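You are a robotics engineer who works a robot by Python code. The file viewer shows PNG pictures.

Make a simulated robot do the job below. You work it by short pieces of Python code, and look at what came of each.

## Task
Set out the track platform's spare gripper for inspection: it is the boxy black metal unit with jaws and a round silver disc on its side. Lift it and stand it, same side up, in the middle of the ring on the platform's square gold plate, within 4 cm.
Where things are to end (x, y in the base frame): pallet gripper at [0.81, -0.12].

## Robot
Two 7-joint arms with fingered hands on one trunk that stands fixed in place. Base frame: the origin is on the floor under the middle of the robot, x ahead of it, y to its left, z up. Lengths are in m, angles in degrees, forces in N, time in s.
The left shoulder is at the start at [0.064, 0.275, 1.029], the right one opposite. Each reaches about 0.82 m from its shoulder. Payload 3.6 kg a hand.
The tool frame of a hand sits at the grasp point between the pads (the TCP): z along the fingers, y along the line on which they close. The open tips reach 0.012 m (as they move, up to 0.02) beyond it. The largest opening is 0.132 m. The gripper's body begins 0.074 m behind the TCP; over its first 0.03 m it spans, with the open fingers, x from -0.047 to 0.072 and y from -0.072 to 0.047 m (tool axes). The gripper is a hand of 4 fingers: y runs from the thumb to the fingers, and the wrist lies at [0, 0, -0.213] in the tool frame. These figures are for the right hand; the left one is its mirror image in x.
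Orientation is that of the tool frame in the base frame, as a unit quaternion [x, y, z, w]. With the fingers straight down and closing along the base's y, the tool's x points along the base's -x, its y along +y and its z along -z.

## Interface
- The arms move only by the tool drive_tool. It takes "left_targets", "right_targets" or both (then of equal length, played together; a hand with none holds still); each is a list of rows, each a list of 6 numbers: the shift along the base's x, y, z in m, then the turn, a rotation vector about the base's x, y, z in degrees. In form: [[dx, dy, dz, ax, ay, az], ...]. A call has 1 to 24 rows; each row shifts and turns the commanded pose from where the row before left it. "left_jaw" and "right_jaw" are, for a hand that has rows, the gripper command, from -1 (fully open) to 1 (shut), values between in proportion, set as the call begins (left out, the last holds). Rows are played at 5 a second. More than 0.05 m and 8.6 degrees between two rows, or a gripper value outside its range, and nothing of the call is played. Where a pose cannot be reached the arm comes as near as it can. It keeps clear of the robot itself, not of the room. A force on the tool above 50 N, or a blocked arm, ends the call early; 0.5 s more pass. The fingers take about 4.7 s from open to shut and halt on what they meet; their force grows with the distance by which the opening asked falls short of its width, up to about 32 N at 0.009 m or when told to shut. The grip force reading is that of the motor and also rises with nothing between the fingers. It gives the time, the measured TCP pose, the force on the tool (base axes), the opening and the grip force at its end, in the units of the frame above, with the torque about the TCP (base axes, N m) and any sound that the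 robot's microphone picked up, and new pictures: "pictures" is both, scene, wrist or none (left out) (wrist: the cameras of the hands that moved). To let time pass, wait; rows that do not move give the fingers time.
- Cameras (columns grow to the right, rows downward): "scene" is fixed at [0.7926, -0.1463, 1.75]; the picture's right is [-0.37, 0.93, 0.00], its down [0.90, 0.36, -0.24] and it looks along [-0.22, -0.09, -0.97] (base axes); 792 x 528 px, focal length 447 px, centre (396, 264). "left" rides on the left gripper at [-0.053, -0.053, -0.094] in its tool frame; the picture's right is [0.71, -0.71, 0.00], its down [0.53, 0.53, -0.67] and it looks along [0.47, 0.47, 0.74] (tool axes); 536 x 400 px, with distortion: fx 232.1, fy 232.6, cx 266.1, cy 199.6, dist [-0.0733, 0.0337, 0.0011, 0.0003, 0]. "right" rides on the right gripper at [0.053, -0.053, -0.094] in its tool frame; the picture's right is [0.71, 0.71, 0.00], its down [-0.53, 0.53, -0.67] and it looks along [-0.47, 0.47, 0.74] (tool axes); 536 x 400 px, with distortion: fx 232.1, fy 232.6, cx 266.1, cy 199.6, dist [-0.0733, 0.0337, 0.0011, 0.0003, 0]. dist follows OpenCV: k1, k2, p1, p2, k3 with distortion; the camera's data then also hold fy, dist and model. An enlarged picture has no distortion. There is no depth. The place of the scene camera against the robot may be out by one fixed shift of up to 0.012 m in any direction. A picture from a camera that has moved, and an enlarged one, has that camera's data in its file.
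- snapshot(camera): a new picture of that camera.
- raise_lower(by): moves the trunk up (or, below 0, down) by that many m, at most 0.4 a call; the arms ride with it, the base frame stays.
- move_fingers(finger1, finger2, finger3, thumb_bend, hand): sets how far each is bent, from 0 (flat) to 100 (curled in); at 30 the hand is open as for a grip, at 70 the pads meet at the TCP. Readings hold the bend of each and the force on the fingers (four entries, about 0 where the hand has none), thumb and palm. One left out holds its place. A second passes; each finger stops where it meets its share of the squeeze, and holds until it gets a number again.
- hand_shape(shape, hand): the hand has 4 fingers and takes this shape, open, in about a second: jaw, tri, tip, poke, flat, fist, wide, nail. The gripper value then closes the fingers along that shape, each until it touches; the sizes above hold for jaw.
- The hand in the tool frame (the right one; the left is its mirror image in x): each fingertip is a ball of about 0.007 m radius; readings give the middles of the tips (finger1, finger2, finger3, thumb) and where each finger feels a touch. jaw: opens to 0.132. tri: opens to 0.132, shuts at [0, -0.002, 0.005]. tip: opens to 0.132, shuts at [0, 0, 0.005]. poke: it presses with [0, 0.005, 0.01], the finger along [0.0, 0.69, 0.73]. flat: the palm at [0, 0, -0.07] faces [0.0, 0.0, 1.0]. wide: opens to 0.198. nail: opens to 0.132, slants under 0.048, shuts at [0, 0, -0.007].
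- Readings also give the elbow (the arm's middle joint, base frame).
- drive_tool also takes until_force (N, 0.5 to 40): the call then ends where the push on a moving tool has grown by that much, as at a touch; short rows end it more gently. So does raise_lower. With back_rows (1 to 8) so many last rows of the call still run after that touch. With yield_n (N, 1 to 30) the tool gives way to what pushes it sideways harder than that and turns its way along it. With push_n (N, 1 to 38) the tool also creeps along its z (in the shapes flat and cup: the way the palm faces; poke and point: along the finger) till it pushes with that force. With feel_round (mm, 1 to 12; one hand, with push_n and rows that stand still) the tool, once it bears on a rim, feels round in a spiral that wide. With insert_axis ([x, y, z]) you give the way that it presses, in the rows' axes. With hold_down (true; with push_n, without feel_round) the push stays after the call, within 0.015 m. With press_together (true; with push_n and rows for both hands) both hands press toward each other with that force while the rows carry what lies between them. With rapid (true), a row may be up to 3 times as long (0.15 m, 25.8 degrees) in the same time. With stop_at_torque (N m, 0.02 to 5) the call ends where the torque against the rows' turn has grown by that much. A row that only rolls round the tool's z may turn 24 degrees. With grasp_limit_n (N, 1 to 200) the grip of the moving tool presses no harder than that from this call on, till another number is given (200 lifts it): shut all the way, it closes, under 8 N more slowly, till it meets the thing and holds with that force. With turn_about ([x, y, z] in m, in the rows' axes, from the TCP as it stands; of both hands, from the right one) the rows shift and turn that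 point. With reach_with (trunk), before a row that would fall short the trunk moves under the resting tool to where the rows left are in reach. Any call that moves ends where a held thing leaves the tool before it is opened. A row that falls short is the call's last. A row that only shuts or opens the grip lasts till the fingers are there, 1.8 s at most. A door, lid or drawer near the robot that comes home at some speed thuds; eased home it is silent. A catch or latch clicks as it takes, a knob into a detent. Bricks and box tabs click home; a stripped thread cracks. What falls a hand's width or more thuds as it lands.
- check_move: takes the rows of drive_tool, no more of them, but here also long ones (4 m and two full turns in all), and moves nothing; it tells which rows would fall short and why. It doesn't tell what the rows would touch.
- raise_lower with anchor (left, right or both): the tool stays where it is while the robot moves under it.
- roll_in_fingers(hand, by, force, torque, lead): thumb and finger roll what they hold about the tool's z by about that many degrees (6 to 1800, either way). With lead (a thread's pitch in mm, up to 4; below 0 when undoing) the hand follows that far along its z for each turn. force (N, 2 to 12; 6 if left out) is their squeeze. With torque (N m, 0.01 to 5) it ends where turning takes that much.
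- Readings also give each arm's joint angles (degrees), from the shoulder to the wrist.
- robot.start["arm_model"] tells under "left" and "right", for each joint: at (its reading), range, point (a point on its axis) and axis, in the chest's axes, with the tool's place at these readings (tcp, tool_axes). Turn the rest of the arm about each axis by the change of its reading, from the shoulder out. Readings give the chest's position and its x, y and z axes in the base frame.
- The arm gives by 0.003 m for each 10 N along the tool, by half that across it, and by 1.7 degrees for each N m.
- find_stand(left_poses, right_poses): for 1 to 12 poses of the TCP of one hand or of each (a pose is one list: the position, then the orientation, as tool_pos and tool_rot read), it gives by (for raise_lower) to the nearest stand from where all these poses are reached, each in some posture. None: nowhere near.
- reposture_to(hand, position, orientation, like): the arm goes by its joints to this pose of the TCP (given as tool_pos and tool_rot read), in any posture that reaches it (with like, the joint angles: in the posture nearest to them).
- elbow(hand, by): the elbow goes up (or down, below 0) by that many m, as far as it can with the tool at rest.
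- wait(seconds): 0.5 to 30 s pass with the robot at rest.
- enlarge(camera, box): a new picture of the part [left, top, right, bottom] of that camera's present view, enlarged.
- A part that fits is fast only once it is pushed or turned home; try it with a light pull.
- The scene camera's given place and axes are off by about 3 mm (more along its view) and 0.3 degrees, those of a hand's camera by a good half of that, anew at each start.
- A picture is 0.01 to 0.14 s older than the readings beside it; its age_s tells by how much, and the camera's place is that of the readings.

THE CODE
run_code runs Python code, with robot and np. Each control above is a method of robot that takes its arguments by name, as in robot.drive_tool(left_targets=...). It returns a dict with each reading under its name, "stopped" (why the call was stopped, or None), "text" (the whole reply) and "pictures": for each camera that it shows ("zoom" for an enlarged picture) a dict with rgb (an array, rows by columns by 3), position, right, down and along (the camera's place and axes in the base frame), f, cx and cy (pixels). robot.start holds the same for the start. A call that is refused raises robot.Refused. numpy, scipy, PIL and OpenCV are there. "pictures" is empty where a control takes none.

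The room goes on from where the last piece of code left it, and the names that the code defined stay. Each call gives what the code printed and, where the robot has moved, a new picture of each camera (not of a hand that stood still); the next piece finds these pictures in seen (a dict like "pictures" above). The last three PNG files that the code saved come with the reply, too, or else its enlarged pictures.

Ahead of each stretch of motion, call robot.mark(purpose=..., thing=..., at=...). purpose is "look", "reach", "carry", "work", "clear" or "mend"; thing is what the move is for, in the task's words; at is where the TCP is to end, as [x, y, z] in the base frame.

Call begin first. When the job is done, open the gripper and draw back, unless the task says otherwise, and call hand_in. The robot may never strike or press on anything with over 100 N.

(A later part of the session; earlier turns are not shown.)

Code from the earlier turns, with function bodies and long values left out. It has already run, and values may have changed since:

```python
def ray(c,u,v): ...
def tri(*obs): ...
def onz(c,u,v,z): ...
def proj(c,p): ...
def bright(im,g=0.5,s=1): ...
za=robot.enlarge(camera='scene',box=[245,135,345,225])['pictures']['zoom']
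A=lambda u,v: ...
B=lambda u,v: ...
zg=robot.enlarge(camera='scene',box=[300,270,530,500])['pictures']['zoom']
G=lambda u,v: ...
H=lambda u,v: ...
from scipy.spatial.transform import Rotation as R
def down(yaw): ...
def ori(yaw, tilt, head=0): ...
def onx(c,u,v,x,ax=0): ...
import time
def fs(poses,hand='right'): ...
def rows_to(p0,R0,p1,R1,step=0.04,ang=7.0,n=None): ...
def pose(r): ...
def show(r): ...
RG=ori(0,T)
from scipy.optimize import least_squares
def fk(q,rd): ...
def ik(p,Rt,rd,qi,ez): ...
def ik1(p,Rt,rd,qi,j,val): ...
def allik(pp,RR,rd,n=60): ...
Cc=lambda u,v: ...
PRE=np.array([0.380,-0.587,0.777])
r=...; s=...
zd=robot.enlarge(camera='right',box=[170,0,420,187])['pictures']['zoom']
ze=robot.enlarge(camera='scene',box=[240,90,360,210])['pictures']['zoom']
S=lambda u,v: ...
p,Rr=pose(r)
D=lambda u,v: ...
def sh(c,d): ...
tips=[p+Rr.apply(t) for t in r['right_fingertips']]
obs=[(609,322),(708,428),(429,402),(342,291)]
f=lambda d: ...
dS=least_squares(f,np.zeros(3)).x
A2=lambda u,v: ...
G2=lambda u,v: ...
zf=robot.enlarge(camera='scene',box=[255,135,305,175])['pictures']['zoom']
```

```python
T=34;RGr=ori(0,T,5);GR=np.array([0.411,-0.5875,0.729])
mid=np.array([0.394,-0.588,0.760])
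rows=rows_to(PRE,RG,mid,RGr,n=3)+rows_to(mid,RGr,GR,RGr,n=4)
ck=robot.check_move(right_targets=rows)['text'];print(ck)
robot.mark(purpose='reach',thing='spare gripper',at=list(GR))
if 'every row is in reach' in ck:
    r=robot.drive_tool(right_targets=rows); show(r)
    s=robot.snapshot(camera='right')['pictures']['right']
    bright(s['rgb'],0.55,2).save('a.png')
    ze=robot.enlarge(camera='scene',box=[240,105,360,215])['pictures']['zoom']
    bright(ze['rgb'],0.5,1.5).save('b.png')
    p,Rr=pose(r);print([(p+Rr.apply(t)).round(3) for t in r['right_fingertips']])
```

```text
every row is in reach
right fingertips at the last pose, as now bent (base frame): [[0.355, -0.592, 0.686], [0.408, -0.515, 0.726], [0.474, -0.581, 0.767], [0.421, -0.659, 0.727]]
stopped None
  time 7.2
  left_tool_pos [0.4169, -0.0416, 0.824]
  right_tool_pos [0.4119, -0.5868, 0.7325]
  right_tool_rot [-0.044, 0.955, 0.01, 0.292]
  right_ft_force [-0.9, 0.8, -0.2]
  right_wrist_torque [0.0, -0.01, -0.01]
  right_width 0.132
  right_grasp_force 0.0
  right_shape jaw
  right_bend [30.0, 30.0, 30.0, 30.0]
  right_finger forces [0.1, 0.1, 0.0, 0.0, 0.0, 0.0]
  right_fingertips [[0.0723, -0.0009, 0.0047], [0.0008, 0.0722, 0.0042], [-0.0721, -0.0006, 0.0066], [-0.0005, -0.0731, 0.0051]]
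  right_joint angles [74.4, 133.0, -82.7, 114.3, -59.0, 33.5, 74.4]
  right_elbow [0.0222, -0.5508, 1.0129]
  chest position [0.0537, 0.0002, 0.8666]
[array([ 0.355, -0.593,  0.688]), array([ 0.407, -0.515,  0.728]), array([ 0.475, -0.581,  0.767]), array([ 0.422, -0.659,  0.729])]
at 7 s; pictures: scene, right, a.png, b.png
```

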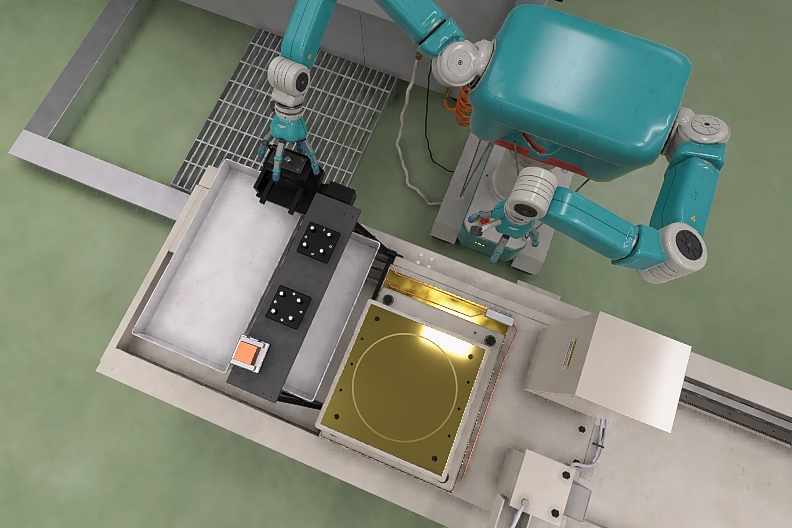

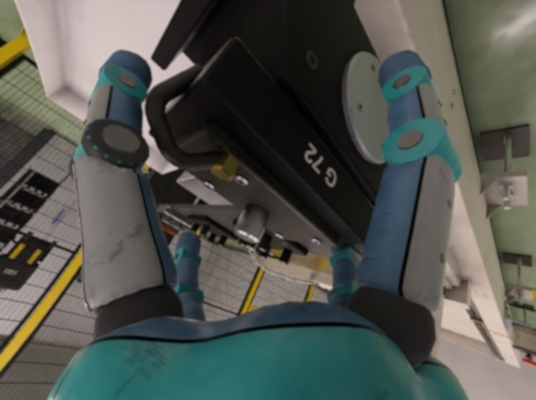

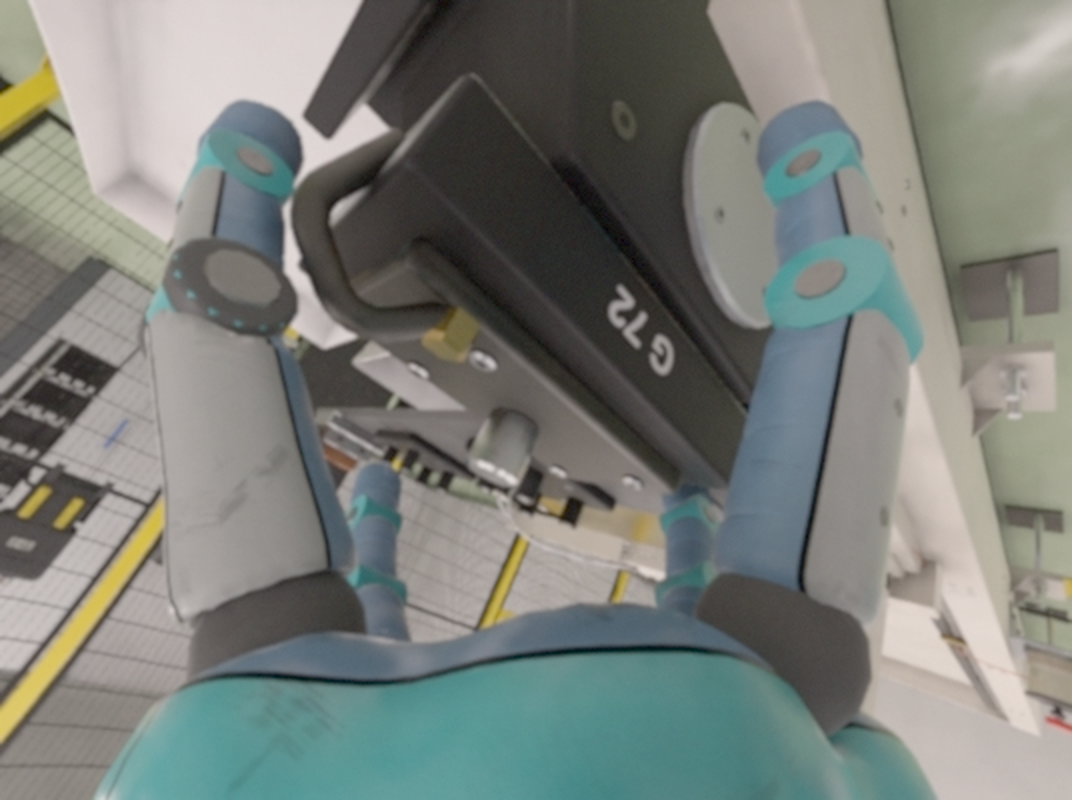

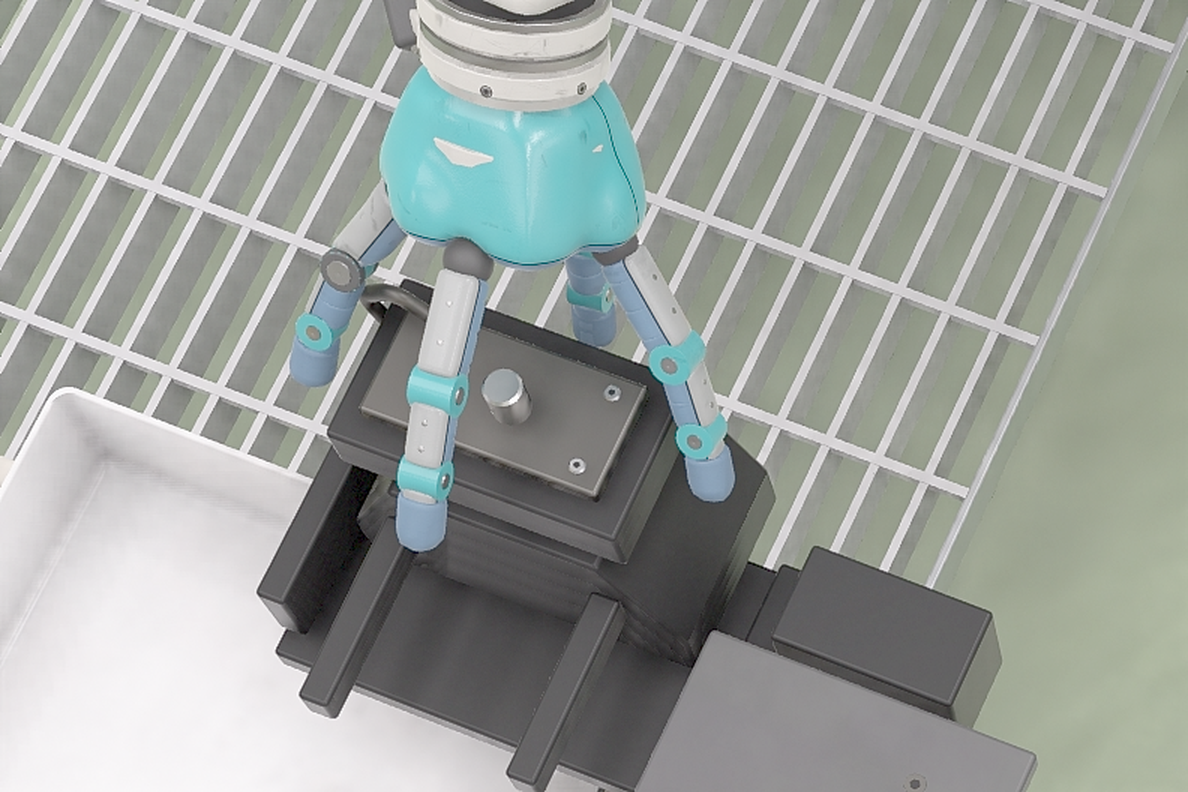

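```python
for n,(uv,uva) in dict(BR=((631,482),(660,216)),BL=((483,360),(482,151)),FL=((418,370),(438,239))).items(): print(n,tri((s,uv[0]/2,uv[1]/2),A2(*uva)))
robot.mark(purpose='reach',thing='spare gripper',at=[0.412,-0.587,0.728])
r=robot.drive_tool(right_targets=[[0,0,-0.004,0,0,0]]+[[0]*6]*8,right_jaw=1); show(r)
print(r['text'])
s=robot.snapshot(camera='right')['pictures']['right']
bright(s['rgb'],0.55,2).save('a.png')
ze=robot.enlarge(camera='scene',box=[240,105,360,215])['pictures']['zoom']
bright(ze['rgb'],0.5,1.5).save('b.png')
p,Rr=pose(r);print([(p+Rr.apply(t)).round(3) for t in r['right_fingertips']])
```

```text
BR (array([ 0.3965, -0.5521,  0.7442]), [0.0005, 0.0005])
BL (array([ 0.3972, -0.6071,  0.7437]), [0.0001, 0.0001])
FL (array([ 0.4262, -0.6069,  0.7438]), [0.0, 0.0])
stopped None
  time 9.4
  left_tool_pos [0.4168, -0.0416, 0.824]
  right_tool_pos [0.4109, -0.5871, 0.7278]
  right_tool_rot [-0.044, 0.955, 0.011, 0.294]
  right_ft_force [0.2, 0.0, -0.2]
  right_mean force [-0.41, -0.06, 0.23]
  right_wrist_torque [0.01, -0.04, 0.0]
  right_width 0.1056
  right_grasp_force 0.0
  right_shape jaw
  right_bend [36.0, 37.0, 45.0, 36.0]
  right_finger forces [0.0, 0.1, 0.0, 0.1, 0.0, 0.1]
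  right_fingertips [[0.0627, 0.0004, 0.0065], [0.0003, 0.0623, 0.006], [-0.0474, -0.0003, 0.0062], [0.0008, -0.0642, 0.0054]]
  right_joint angles [74.0, 132.6, -83.1, 114.3, -59.3, 32.7, 74.4]
  right_elbow [0.0279, -0.551, 1.0104]
  chest position [0.0537, 0.0003, 0.8666]
time: 9.4
left_tool_pos: [0.4168, -0.0416, 0.824]
left_tool_rot: [-0.001, 1.0, 0.0, -0.002]
left_ft_force: [-0.3, -0.1, 0.5]
left_mean force: [0.36, -0.03, -0.01]
left_wrist_torque: [0.02, 0.0, -0.01]
left_width: 0.1322
left_grasp_force: 0.0
left_shape: jaw
left_bend: [30.0, 30.0, 30.0, 30.0]
left_finger forces: [0.1, 0.1, 0.0, 0.0, 0.1, 0.0]
left_fingertips: [[-0.0736, -0.0003, 0.0048], [-0.0005, 0.0735, 0.005], [0.0733, 0.0003, 0.0044], [-0.0001, -0.0734, 0.0054]]
left_joint angles: [117.3, 23.7, -60.7, 87.5, -77.0, 103.9, 2.3]
left_elbow: [0.3976, 0.2359, 0.9627]
right_tool_pos: [0.4109, -0.5871, 0.7278]
right_tool_rot: [-0.044, 0.955, 0.011, 0.294]
right_ft_force: [0.2, 0.0, -0.2]
right_mean force: [-0.41, -0.06, 0.23]
right_wrist_torque: [0.01, -0.04, 0.0]
right_width: 0.1056
right_grasp_force: 0.0
right_shape: jaw
right_bend: [36.0, 37.0, 45.0, 36.0]
right_finger forces: [0.0, 0.1, 0.0, 0.1, 0.0, 0.1]
right_fingertips: [[0.0627, 0.0004, 0.0065], [0.0003, 0.0623, 0.006], [-0.0474, -0.0003, 0.0062], [0.0008, -0.0642, 0.0054]]
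right_joint angles: [74.0, 132.6, -83.1, 114.3, -59.3, 32.7, 74.4]
right_elbow: [0.0279, -0.551, 1.0104]
right joints allow a turn about the tool's z of: [170.0, -250.0]
trunk travel left (down, up): [-0.143, 0.532]
chest position: [0.0537, 0.0003, 0.8666]
chest axes: [[0.9664, -0.0001, -0.2571], [0.0001, 1.0, 0.0001], [0.2571, -0.0001, 0.9664]]
[array([ 0.363, -0.591,  0.687]), array([ 0.408, -0.525,  0.722]), array([ 0.453, -0.583,  0.749]), array([ 0.419, -0.651,  0.723])]
at 11 s; pictures: scene, right, a.png, b.png
```

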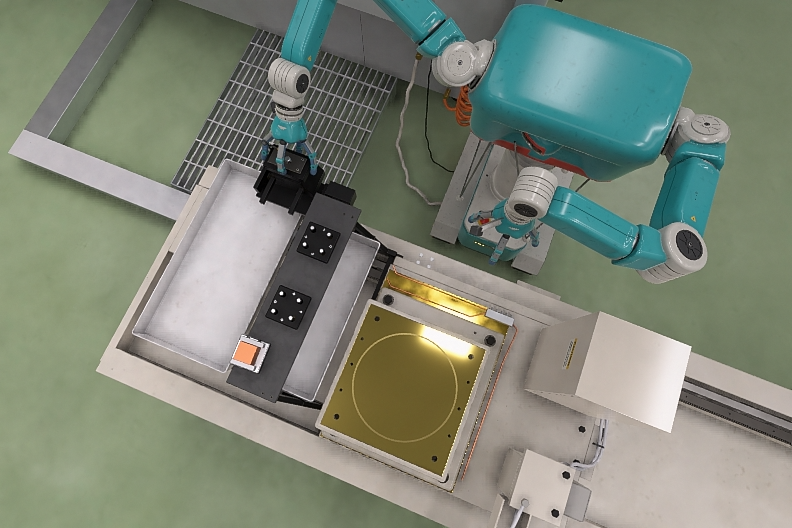

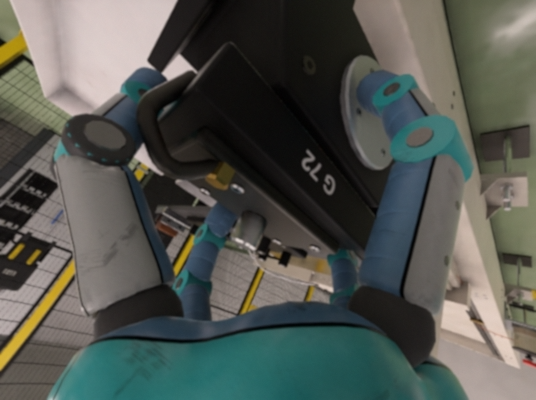

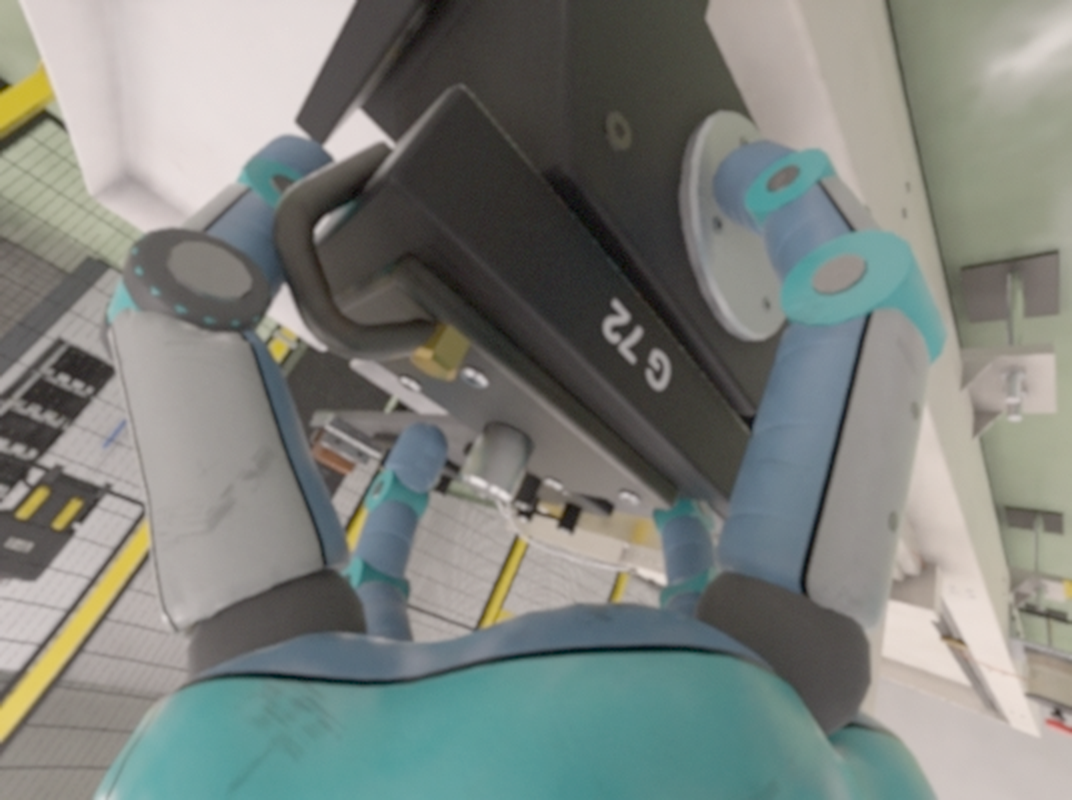

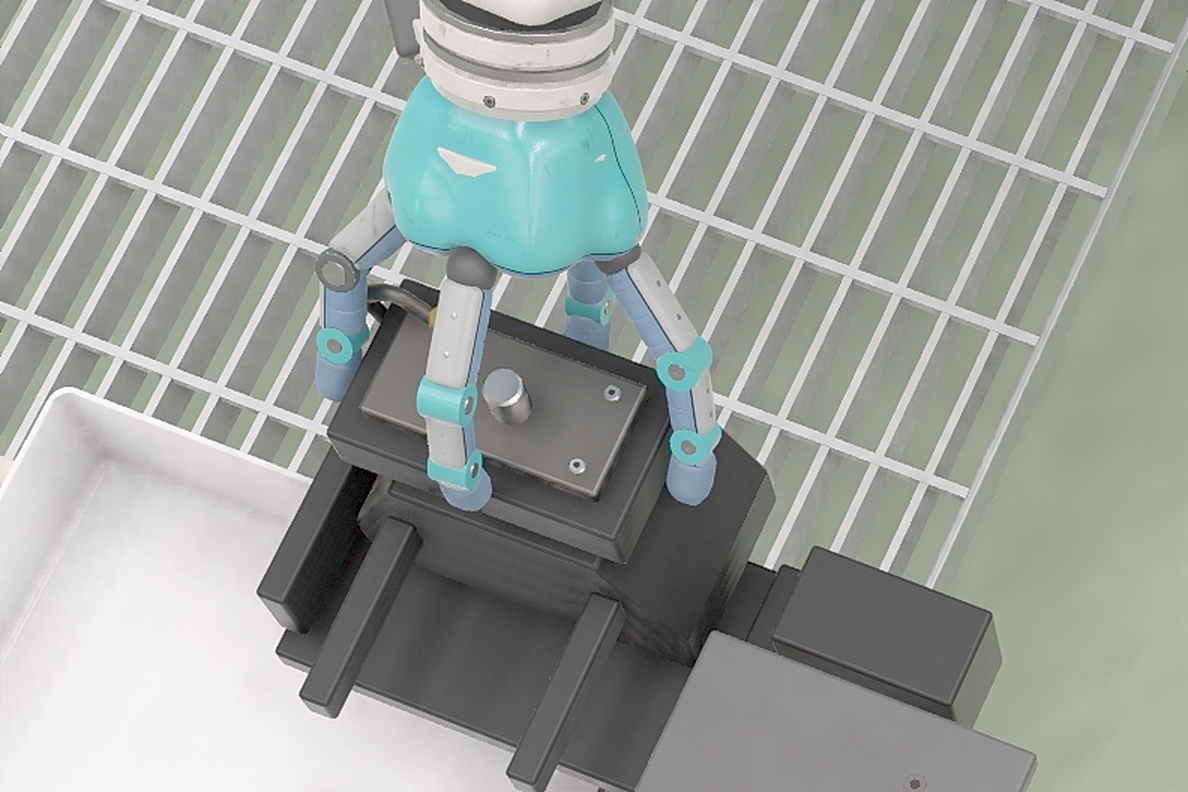

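```python
r=robot.wait(seconds=0.5); show(r)
print([l for l in r['text'].split('\n') if 'touch' in l or 'sound' in l])
p,Rr=pose(r);print([(p+Rr.apply(t)).round(3) for t in r['right_fingertips']])
def views(box=[240,105,360,215]):
    global s,ze
    s=robot.snapshot(camera='right')['pictures']['right']
    bright(s['rgb'],0.55,2).save('a.png')
    ze=robot.enlarge(camera='scene',box=box)['pictures']['zoom']
    bright(ze['rgb'],0.5,1.5).save('b.png')
views()
```

```text
stopped None
  time 11.2
  left_tool_pos [0.4169, -0.0416, 0.824]
  right_tool_pos [0.411, -0.5864, 0.7284]
  right_tool_rot [-0.044, 0.955, 0.011, 0.293]
  right_ft_force [0.1, -2.1, 2.2]
  right_mean force [0.98, -1.71, 1.32]
  right_wrist_torque [0.07, 0.04, 0.01]
  right_width 0.0916
  right_grasp_force 9.1
  right_shape jaw
  right_bend [38.0, 38.0, 55.0, 40.0]
  right_finger forces [5.6, 4.4, 7.2, 0.0, 8.9, 0.0]
  right_fingertips [[0.0597, -0.0006, 0.0061], [-0.0007, 0.0583, 0.0066], [-0.032, 0.0, 0.0048], [0.0001, -0.0601, 0.005]]
  right_touch [[0.0559, 0.0002, 0.0077], [0.0005, 0.0547, 0.0062], [-0.0298, 0.004, 0.012], [-0.0003, -0.0552, -0.0005]]
  right_joint angles [74.2, 132.6, -83.2, 114.1, -59.0, 33.0, 74.2]
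  right_elbow [0.0279, -0.551, 1.0104]
  chest position [0.0537, 0.0002, 0.8666]
['right_touch: [[0.0559, 0.0002, 0.0077], [0.0005, 0.0547, 0.0062], [-0.0298, 0.004, 0.012], [-0.0003, -0.0552, -0.0005]]']
[array([ 0.365, -0.591,  0.69 ]), array([ 0.41 , -0.528,  0.723]), array([ 0.44 , -0.584,  0.742]), array([ 0.419, -0.646,  0.724])]
at 11 s; pictures: scene, right, a.png, b.png
```

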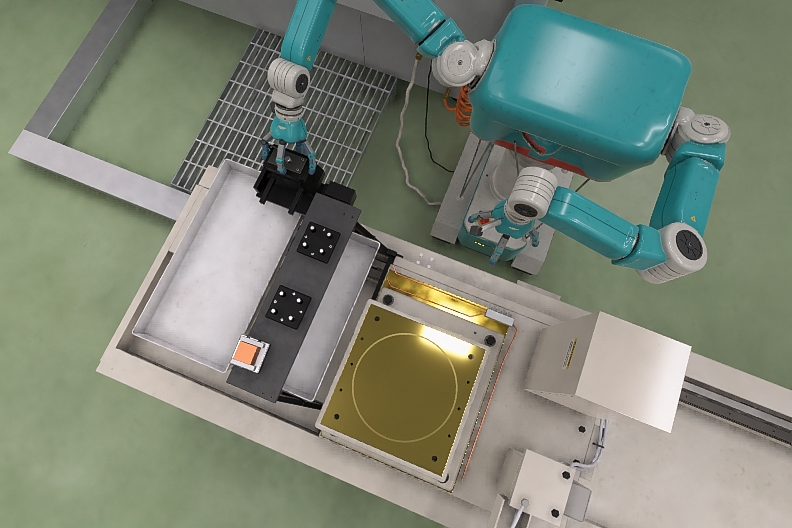

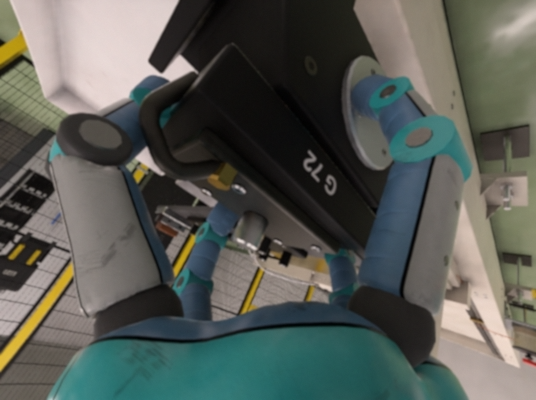

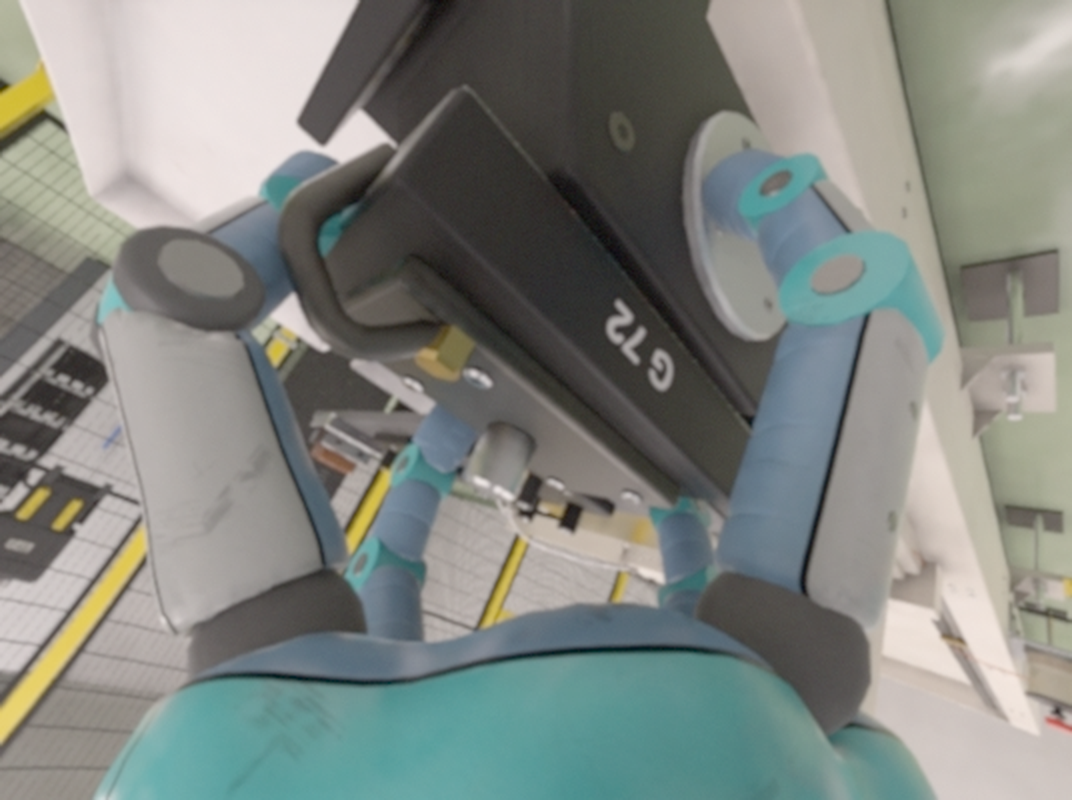

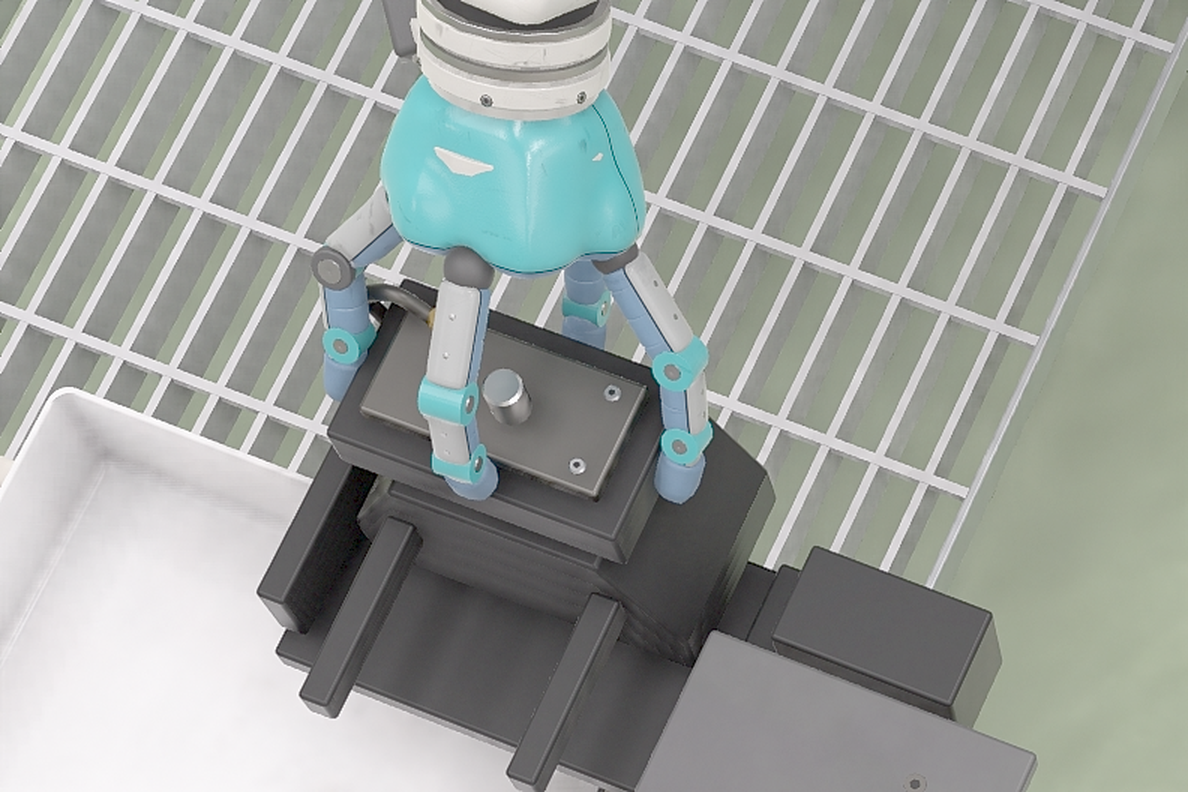

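```python
x=robot.snapshot(camera='right');print(x.keys(),x['text'])
if 'right_grasp_force' not in x:
    r=robot.wait(seconds=0.5); show(r)
    p,Rr=pose(r);print([(p+Rr.apply(t)).round(3) for t in r['right_fingertips']])
```

```text
dict_keys(['stopped', 'text', 'taken', 'pictures']) taken
stopped None
  time 11.7
  left_tool_pos [0.4169, -0.0416, 0.824]
  right_tool_pos [0.411, -0.5864, 0.7285]
  right_tool_rot [-0.044, 0.955, 0.011, 0.292]
  right_ft_force [1.4, -3.4, 1.6]
  right_mean force [1.34, -2.45, 0.96]
  right_wrist_torque [0.07, 0.14, -0.01]
  right_width 0.0911
  right_grasp_force 12.7
  right_shape jaw
  right_bend [38.0, 38.0, 55.0, 40.0]
  right_finger forces [8.4, 8.0, 10.2, 0.0, 12.7, 0.0]
  right_fingertips [[0.0597, -0.0006, 0.0061], [-0.0007, 0.0583, 0.0066], [-0.032, 0.0, 0.0048], [0.0001, -0.0601, 0.005]]
  right_touch [[0.0555, 0.0002, 0.0081], [0.0008, 0.055, 0.0064], [-0.0302, 0.0031, 0.0122], [0.0004, -0.056, -0.0005]]
  right_joint angles [74.1, 132.6, -83.1, 114.1, -59.1, 33.0, 74.3]
  right_elbow [0.0283, -0.5554, 1.0118]
  chest position [0.0537, 0.0002, 0.8666]
[array([ 0.365, -0.591,  0.69 ]), array([ 0.41 , -0.528,  0.723]), array([ 0.44 , -0.584,  0.742]), array([ 0.419, -0.646,  0.725])]
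at 12 s; pictures: scene
```

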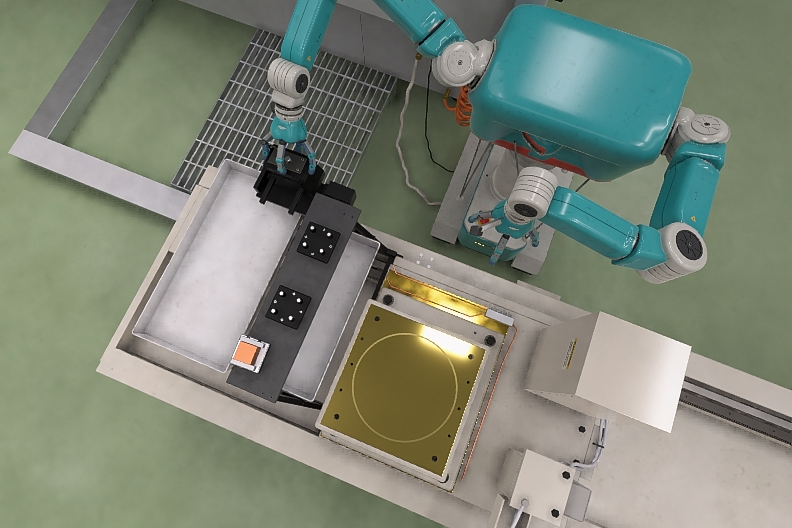

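```python
r=robot.wait(seconds=2.0); show(r)
p,Rr=pose(r);print([(p+Rr.apply(t)).round(3) for t in r['right_fingertips']])
views();s_grip=s;r_grip=r
```

```text
stopped None
  time 13.7
  left_tool_pos [0.4168, -0.0416, 0.824]
  right_tool_pos [0.4106, -0.5866, 0.7285]
  right_tool_rot [-0.041, 0.956, 0.011, 0.291]
  right_ft_force [1.1, -1.6, 1.9]
  right_mean force [0.78, -2.82, 1.7]
  right_wrist_torque [0.11, 0.21, -0.08]
  right_width 0.089
  right_grasp_force 29.0
  right_shape jaw
  right_bend [39.0, 39.0, 56.0, 41.0]
  right_finger forces [20.7, 22.4, 24.3, 0.0, 31.0, 0.0]
  right_fingertips [[0.0581, -0.0007, 0.0059], [-0.0002, 0.0575, 0.0054], [-0.032, 0.0, 0.0048], [0.0003, -0.0589, 0.0046]]
  right_touch [[0.0558, -0.0003, 0.0076], [-0.0006, 0.0552, 0.0059], [-0.0303, 0.0036, 0.0119], [-0.0002, -0.0542, -0.0003]]
  right_joint angles [74.1, 132.5, -83.0, 114.0, -59.0, 33.3, 74.4]
  right_elbow [0.0283, -0.5554, 1.0118]
  chest position [0.0536, 0.0002, 0.8666]
[array([ 0.366, -0.591,  0.691]), array([ 0.409, -0.529,  0.724]), array([ 0.44 , -0.584,  0.742]), array([ 0.418, -0.645,  0.725])]
at 14 s; pictures: scene, a.png, b.png
```

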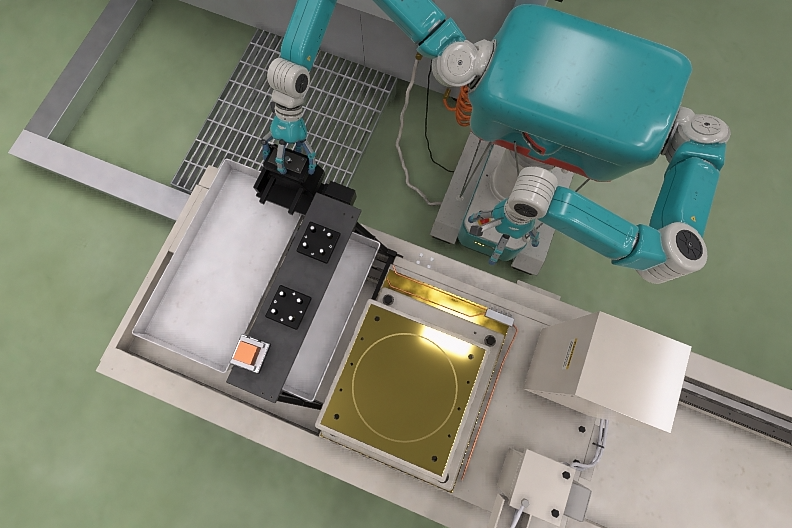

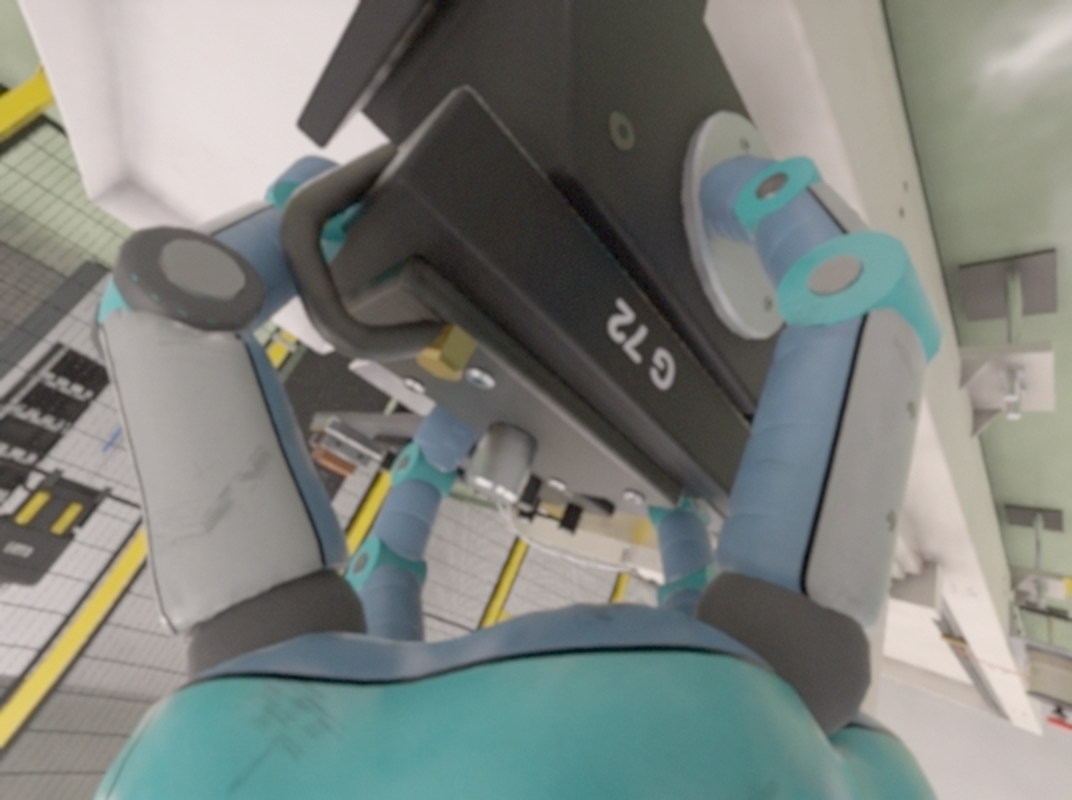

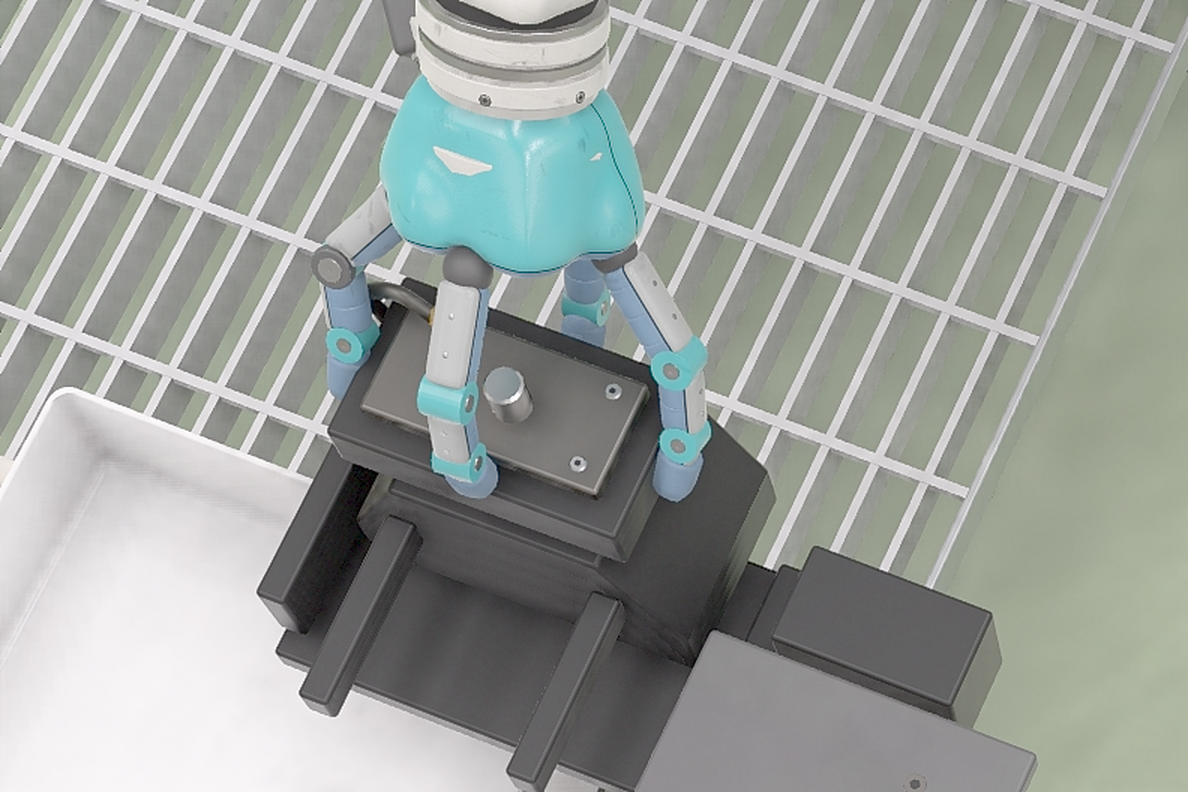

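```python
robot.mark(purpose='carry',thing='spare gripper',at=[0.411,-0.587,0.758])
r=robot.drive_tool(right_targets=[[0,0,d,0,0,0] for d in (0.003,0.005,0.007,0.008,0.007)]); show(r)
p,Rr=pose(r);print([(p+Rr.apply(t)).round(3) for t in r['right_fingertips']])
views()
```

```text
stopped None
  time 15.4
  left_tool_pos [0.4176, -0.0411, 0.8234]
  right_tool_pos [0.4118, -0.5875, 0.7552]
  right_tool_rot [-0.044, 0.955, 0.011, 0.292]
  right_ft_force [0.2, 0.5, -17.2]
  right_wrist_torque [-0.05, 0.09, 0.02]
  right_width 0.0884
  right_grasp_force 32.1
  right_shape jaw
  right_bend [40.0, 39.0, 56.0, 42.0]
  right_finger forces [23.3, 28.6, 30.7, 0.1, 35.2, 0.1]
  right_fingertips [[0.0559, -0.0001, 0.0063], [-0.0002, 0.0575, 0.0054], [-0.03, -0.0007, 0.0044], [0.0003, -0.0589, 0.0046]]
  right_touch [[0.0543, -0.0002, 0.0082], [0.0007, 0.0546, 0.0053], [-0.0293, 0.003, 0.0119], [0.0003, -0.0547, 0.0004]]
  right_joint angles [74.6, 134.4, -78.9, 113.4, -57.5, 38.0, 74.5]
  right_elbow [0.0195, -0.5457, 1.0194]
  chest position [0.0558, -0.0008, 0.8674]
[array([ 0.369, -0.592,  0.719]), array([ 0.41 , -0.53 ,  0.751]), array([ 0.439, -0.586,  0.768]), array([ 0.419, -0.646,  0.751])]
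at 15 s; pictures: scene, right, a.png, b.png
```

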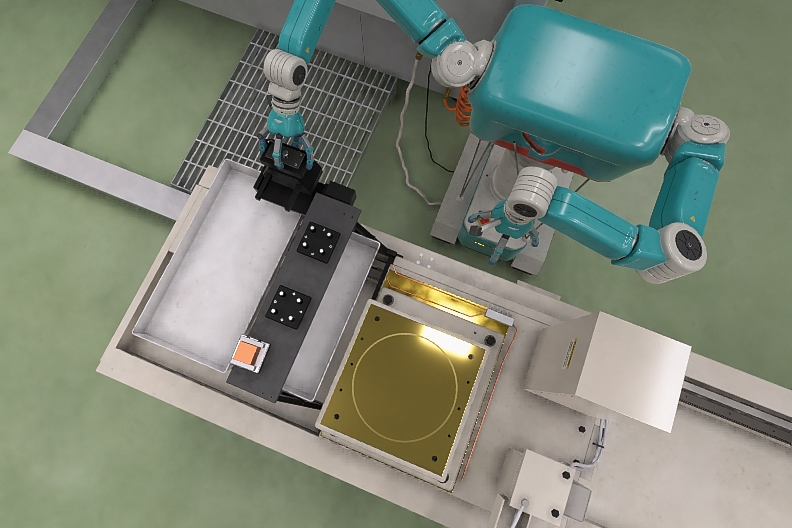

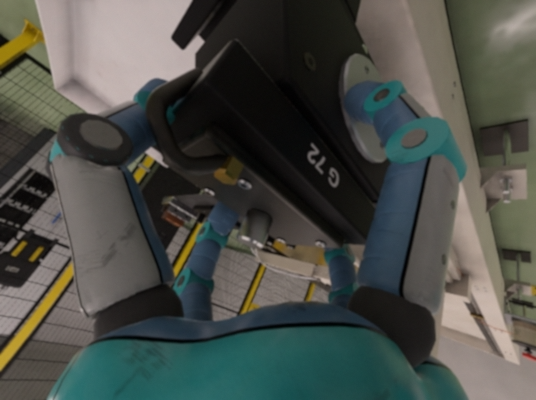

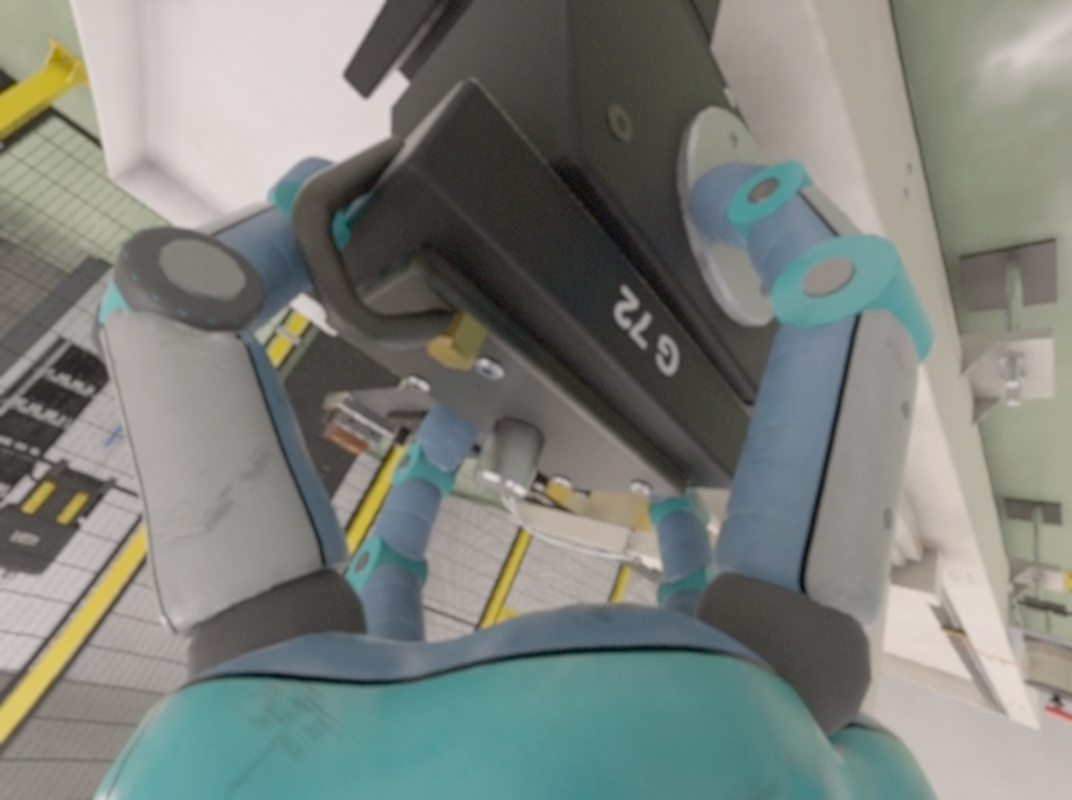

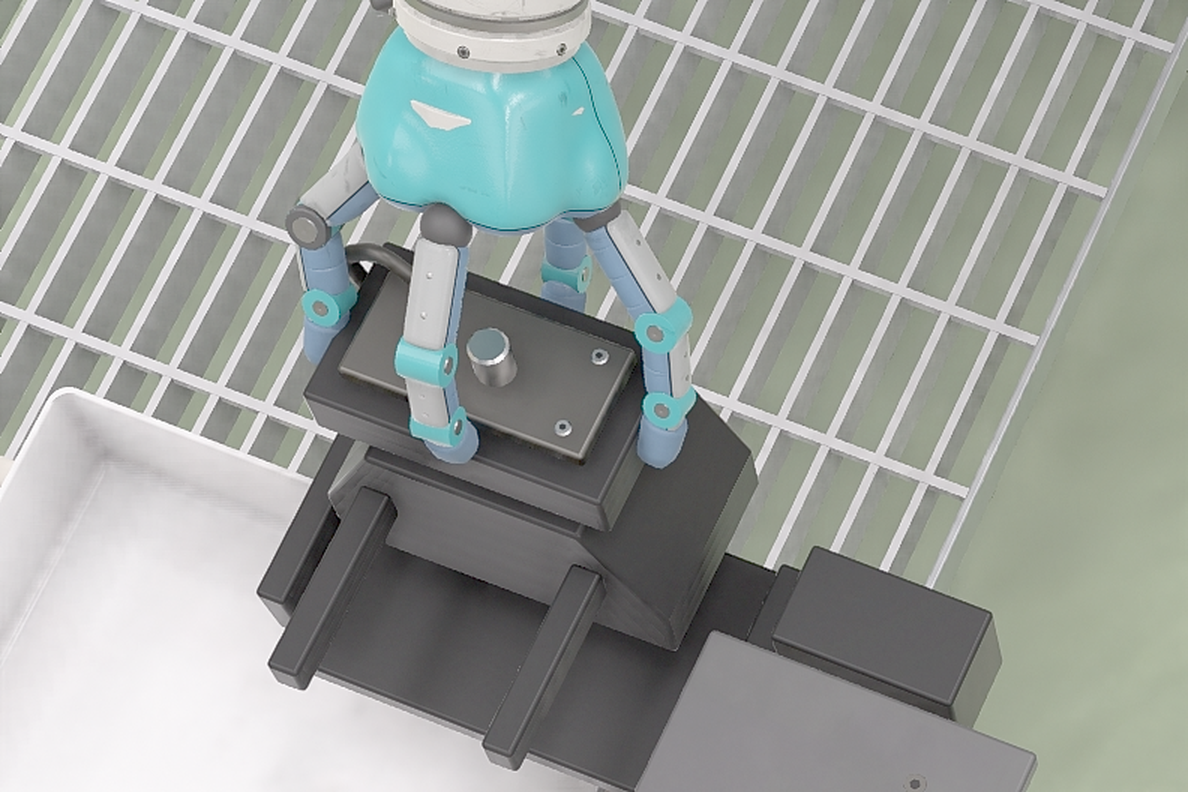

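```python
import cv2
uv0=np.array([(634,498),(481,378),(413,385),(557,485),(466,88),(622,131),(745,145),(620,318),(660,372)],float)
Sg=lambda u,v:(s_grip,u/2,v/2)
P0=np.array([[0.3965,-0.552,0.744],[0.397,-0.607,0.7437],[0.426,-0.607,0.7438],[0.4255,-0.552,0.744],onx(*Sg(466,88),0.379),onx(*Sg(622,131),0.372),onx(*Sg(745,145),0.368),onx(*Sg(620,318),0.3785),onx(*Sg(660,372),0.3785)])
for i in range(4):
    o,d=ray(*Sg(*uv0[i]));P0[i]=o+d*((P0[i]-o)@d)
print(P0.round(4))
CEN=np.array([0.411,-0.584,0.724])
def gray(c):
    g=np.array(bright(c['rgb'],0.55,2).convert('L')).astype(np.float32);return g
def track(c):
    g0=gray(s_grip);g1=gray(c);out=[];sc=[]
    for u,v in uv0.astype(int):
        h=14;w=45
        t=g0[v-h:v+h+1,u-h:u+h+1];m=cv2.matchTemplate(g1[v-w:v+w+1,u-w:u+w+1],t,cv2.TM_CCOEFF_NORMED)
        _,mx,_,l=cv2.minMaxLoc(m);out.append((u-w+h+l[0],v-w+h+l[1]));sc.append(mx)
    return np.array(out,float),np.array(sc)
def objpose(c,uv=None):
    if uv is None:
        uv,sc=track(c);print('tracked',uv.astype(int).tolist(),sc.round(2))
    M0=np.array([s_grip[k] for k in('right','down','along')]).T;M1=np.array([c[k] for k in('right','down','along')]).T
    Ri=R.from_matrix(M1@M0.T);ti=c['position']+Ri.apply(CEN-s_grip['position'])
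    f=lambda x:np.concatenate([proj(c,R.from_rotvec(x[:3]).apply(P-CEN)+x[3:])*2-u for P,u in zip(P0,uv)])
    so=least_squares(f,np.r_[Ri.as_rotvec(),ti],loss='soft_l1')
    Ro=R.from_rotvec(so.x[:3])
    print('unit euler xyz',Ro.as_euler('xyz',degrees=True).round(1),'cap centre',so.x[3:].round(4),'slip',(so.x[3:]-ti).round(4),(Ro*Ri.inv()).as_rotvec(degrees=True).round(1),'res',np.abs(so.fun).max().round(1))
    return Ro,so.x[3:]
objpose(s)
time.sleep(1)
s2=robot.snapshot(camera='right')['pictures']['right'];_=objpose(s2)
```

```text
[[ 0.3949 -0.5508  0.744 ]
 [ 0.3966 -0.6066  0.7434]
 [ 0.426  -0.607   0.7438]
 [ 0.4245 -0.5508  0.7442]
 [ 0.379  -0.6425  0.7134]
 [ 0.372  -0.6178  0.6965]
 [ 0.368  -0.5878  0.6637]
 [ 0.3785 -0.5946  0.7218]
 [ 0.3785 -0.5775  0.7233]]
tracked [[641, 488], [490, 368], [418, 382], [561, 482], [472, 79], [621, 122], [775, 168], [625, 305], [665, 358]] [0.91 0.98 0.76 0.64 0.71 0.89 0.64 0.97 0.96]
unit euler xyz [-0.2 -2.7  0.6] cap centre [ 0.4117 -0.5846  0.7508] slip [-0.0001  0.0002 -0.002 ] [-0.1 -2.6  0.4] res 37.5
tracked [[641, 488], [490, 368], [418, 382], [561, 482], [471, 79], [621, 122], [775, 168], [625, 305], [665, 358]] [0.91 0.98 0.76 0.64 0.71 0.88 0.65 0.97 0.96]
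unit euler xyz [-0.2 -2.6  0.7] cap centre [ 0.4116 -0.5846  0.7508] slip [-0.0002  0.0002 -0.0019] [-0.1 -2.4  0.5] res 37.1
at 15 s; pictures: none, as the robot has not moved
```

```python
keep=[0,1,2,3,4,5,7,8];uv0=uv0[keep];P0=P0[keep]
from scipy.interpolate import PchipInterpolator
def spline_rows(W,Ra,Rb,n):
    W=np.array(W,float);d=np.r_[0,np.cumsum(np.linalg.norm(np.diff(W,axis=0),axis=1))]
    f=PchipInterpolator(d,W);u=np.linspace(0,1,n+1);e=0.35*u+0.65*(3*u**2-2*u**3)
    Pp=f(e*d[-1]);rv=(Rb*Ra.inv()).as_rotvec(degrees=True)
    return [list(map(float,np.r_[Pp[i+1]-Pp[i],rv*(e[i+1]-e[i])])) for i in range(n)]
UP=[0.432,-0.575,0.85];RP=ori(0,32.5,6);OV=[0.793,-0.124,0.752]
rows1=spline_rows([p,[0.414,-0.587,0.80],UP],RGr,RGr,7)
rows2=spline_rows([UP,[0.50,-0.49,0.867],[0.62,-0.33,0.862],[0.745,-0.17,0.805],OV],RGr,RP,22)
print(robot.check_move(right_targets=rows1+spline_rows([UP,[0.50,-0.49,0.867],[0.62,-0.33,0.862],[0.745,-0.17,0.805],OV],RGr,RP,14)+[[0,0,-0.016,0,0,0]]*2)['text'])
robot.mark(purpose='carry',thing='spare gripper',at=[0.793,-0.124,0.725])
r=robot.drive_tool(right_targets=rows1); show(r)
p,Rr=pose(r);views([220,80,380,220]);_=objpose(s)
```

```text
every row is in reach
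right fingertips at the last pose, as now bent (base frame): [[0.749, -0.128, 0.686], [0.79, -0.065, 0.716], [0.821, -0.12, 0.734], [0.802, -0.182, 0.718]]
stopped None
  time 18.0
  left_tool_pos [0.4176, -0.0412, 0.8231]
  right_tool_pos [0.4331, -0.5739, 0.8525]
  right_tool_rot [-0.044, 0.955, 0.012, 0.293]
  right_ft_force [0.1, -0.6, -15.9]
  right_wrist_torque [-0.04, 0.06, 0.0]
  right_width 0.0879
  right_grasp_force 31.7
  right_shape jaw
  right_bend [40.0, 39.0, 56.0, 42.0]
  right_finger forces [22.7, 28.7, 30.9, 0.1, 36.3, 0.0]
  right_fingertips [[0.0559, -0.0001, 0.0063], [-0.0002, 0.0575, 0.0054], [-0.03, -0.0007, 0.0044], [0.0003, -0.0589, 0.0046]]
  right_touch [[0.0541, 0.0003, 0.0066], [-0.0001, 0.0546, 0.0055], [-0.0297, 0.0037, 0.0123], [-0.0002, -0.0547, 0.0014]]
  right_joint angles [76.3, 132.9, -62.2, 106.4, -56.5, 55.7, 80.8]
  right_elbow [0.0233, -0.5445, 1.0197]
  chest position [0.0552, -0.0006, 0.8659]
tracked [[642, 488], [491, 367], [418, 382], [542, 490], [472, 78], [621, 120], [626, 304], [665, 357]] [0.78 0.97 0.91 0.54 0.8  0.9  0.96 0.96]
unit euler xyz [-0.2 -3.8  0.2] cap centre [ 0.4327 -0.5726  0.8456] slip [-0.0002 -0.     -0.0018] [-0.4 -3.6  0.1] res 20.1
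at 18 s; pictures: scene, right, a.png, b.png
```

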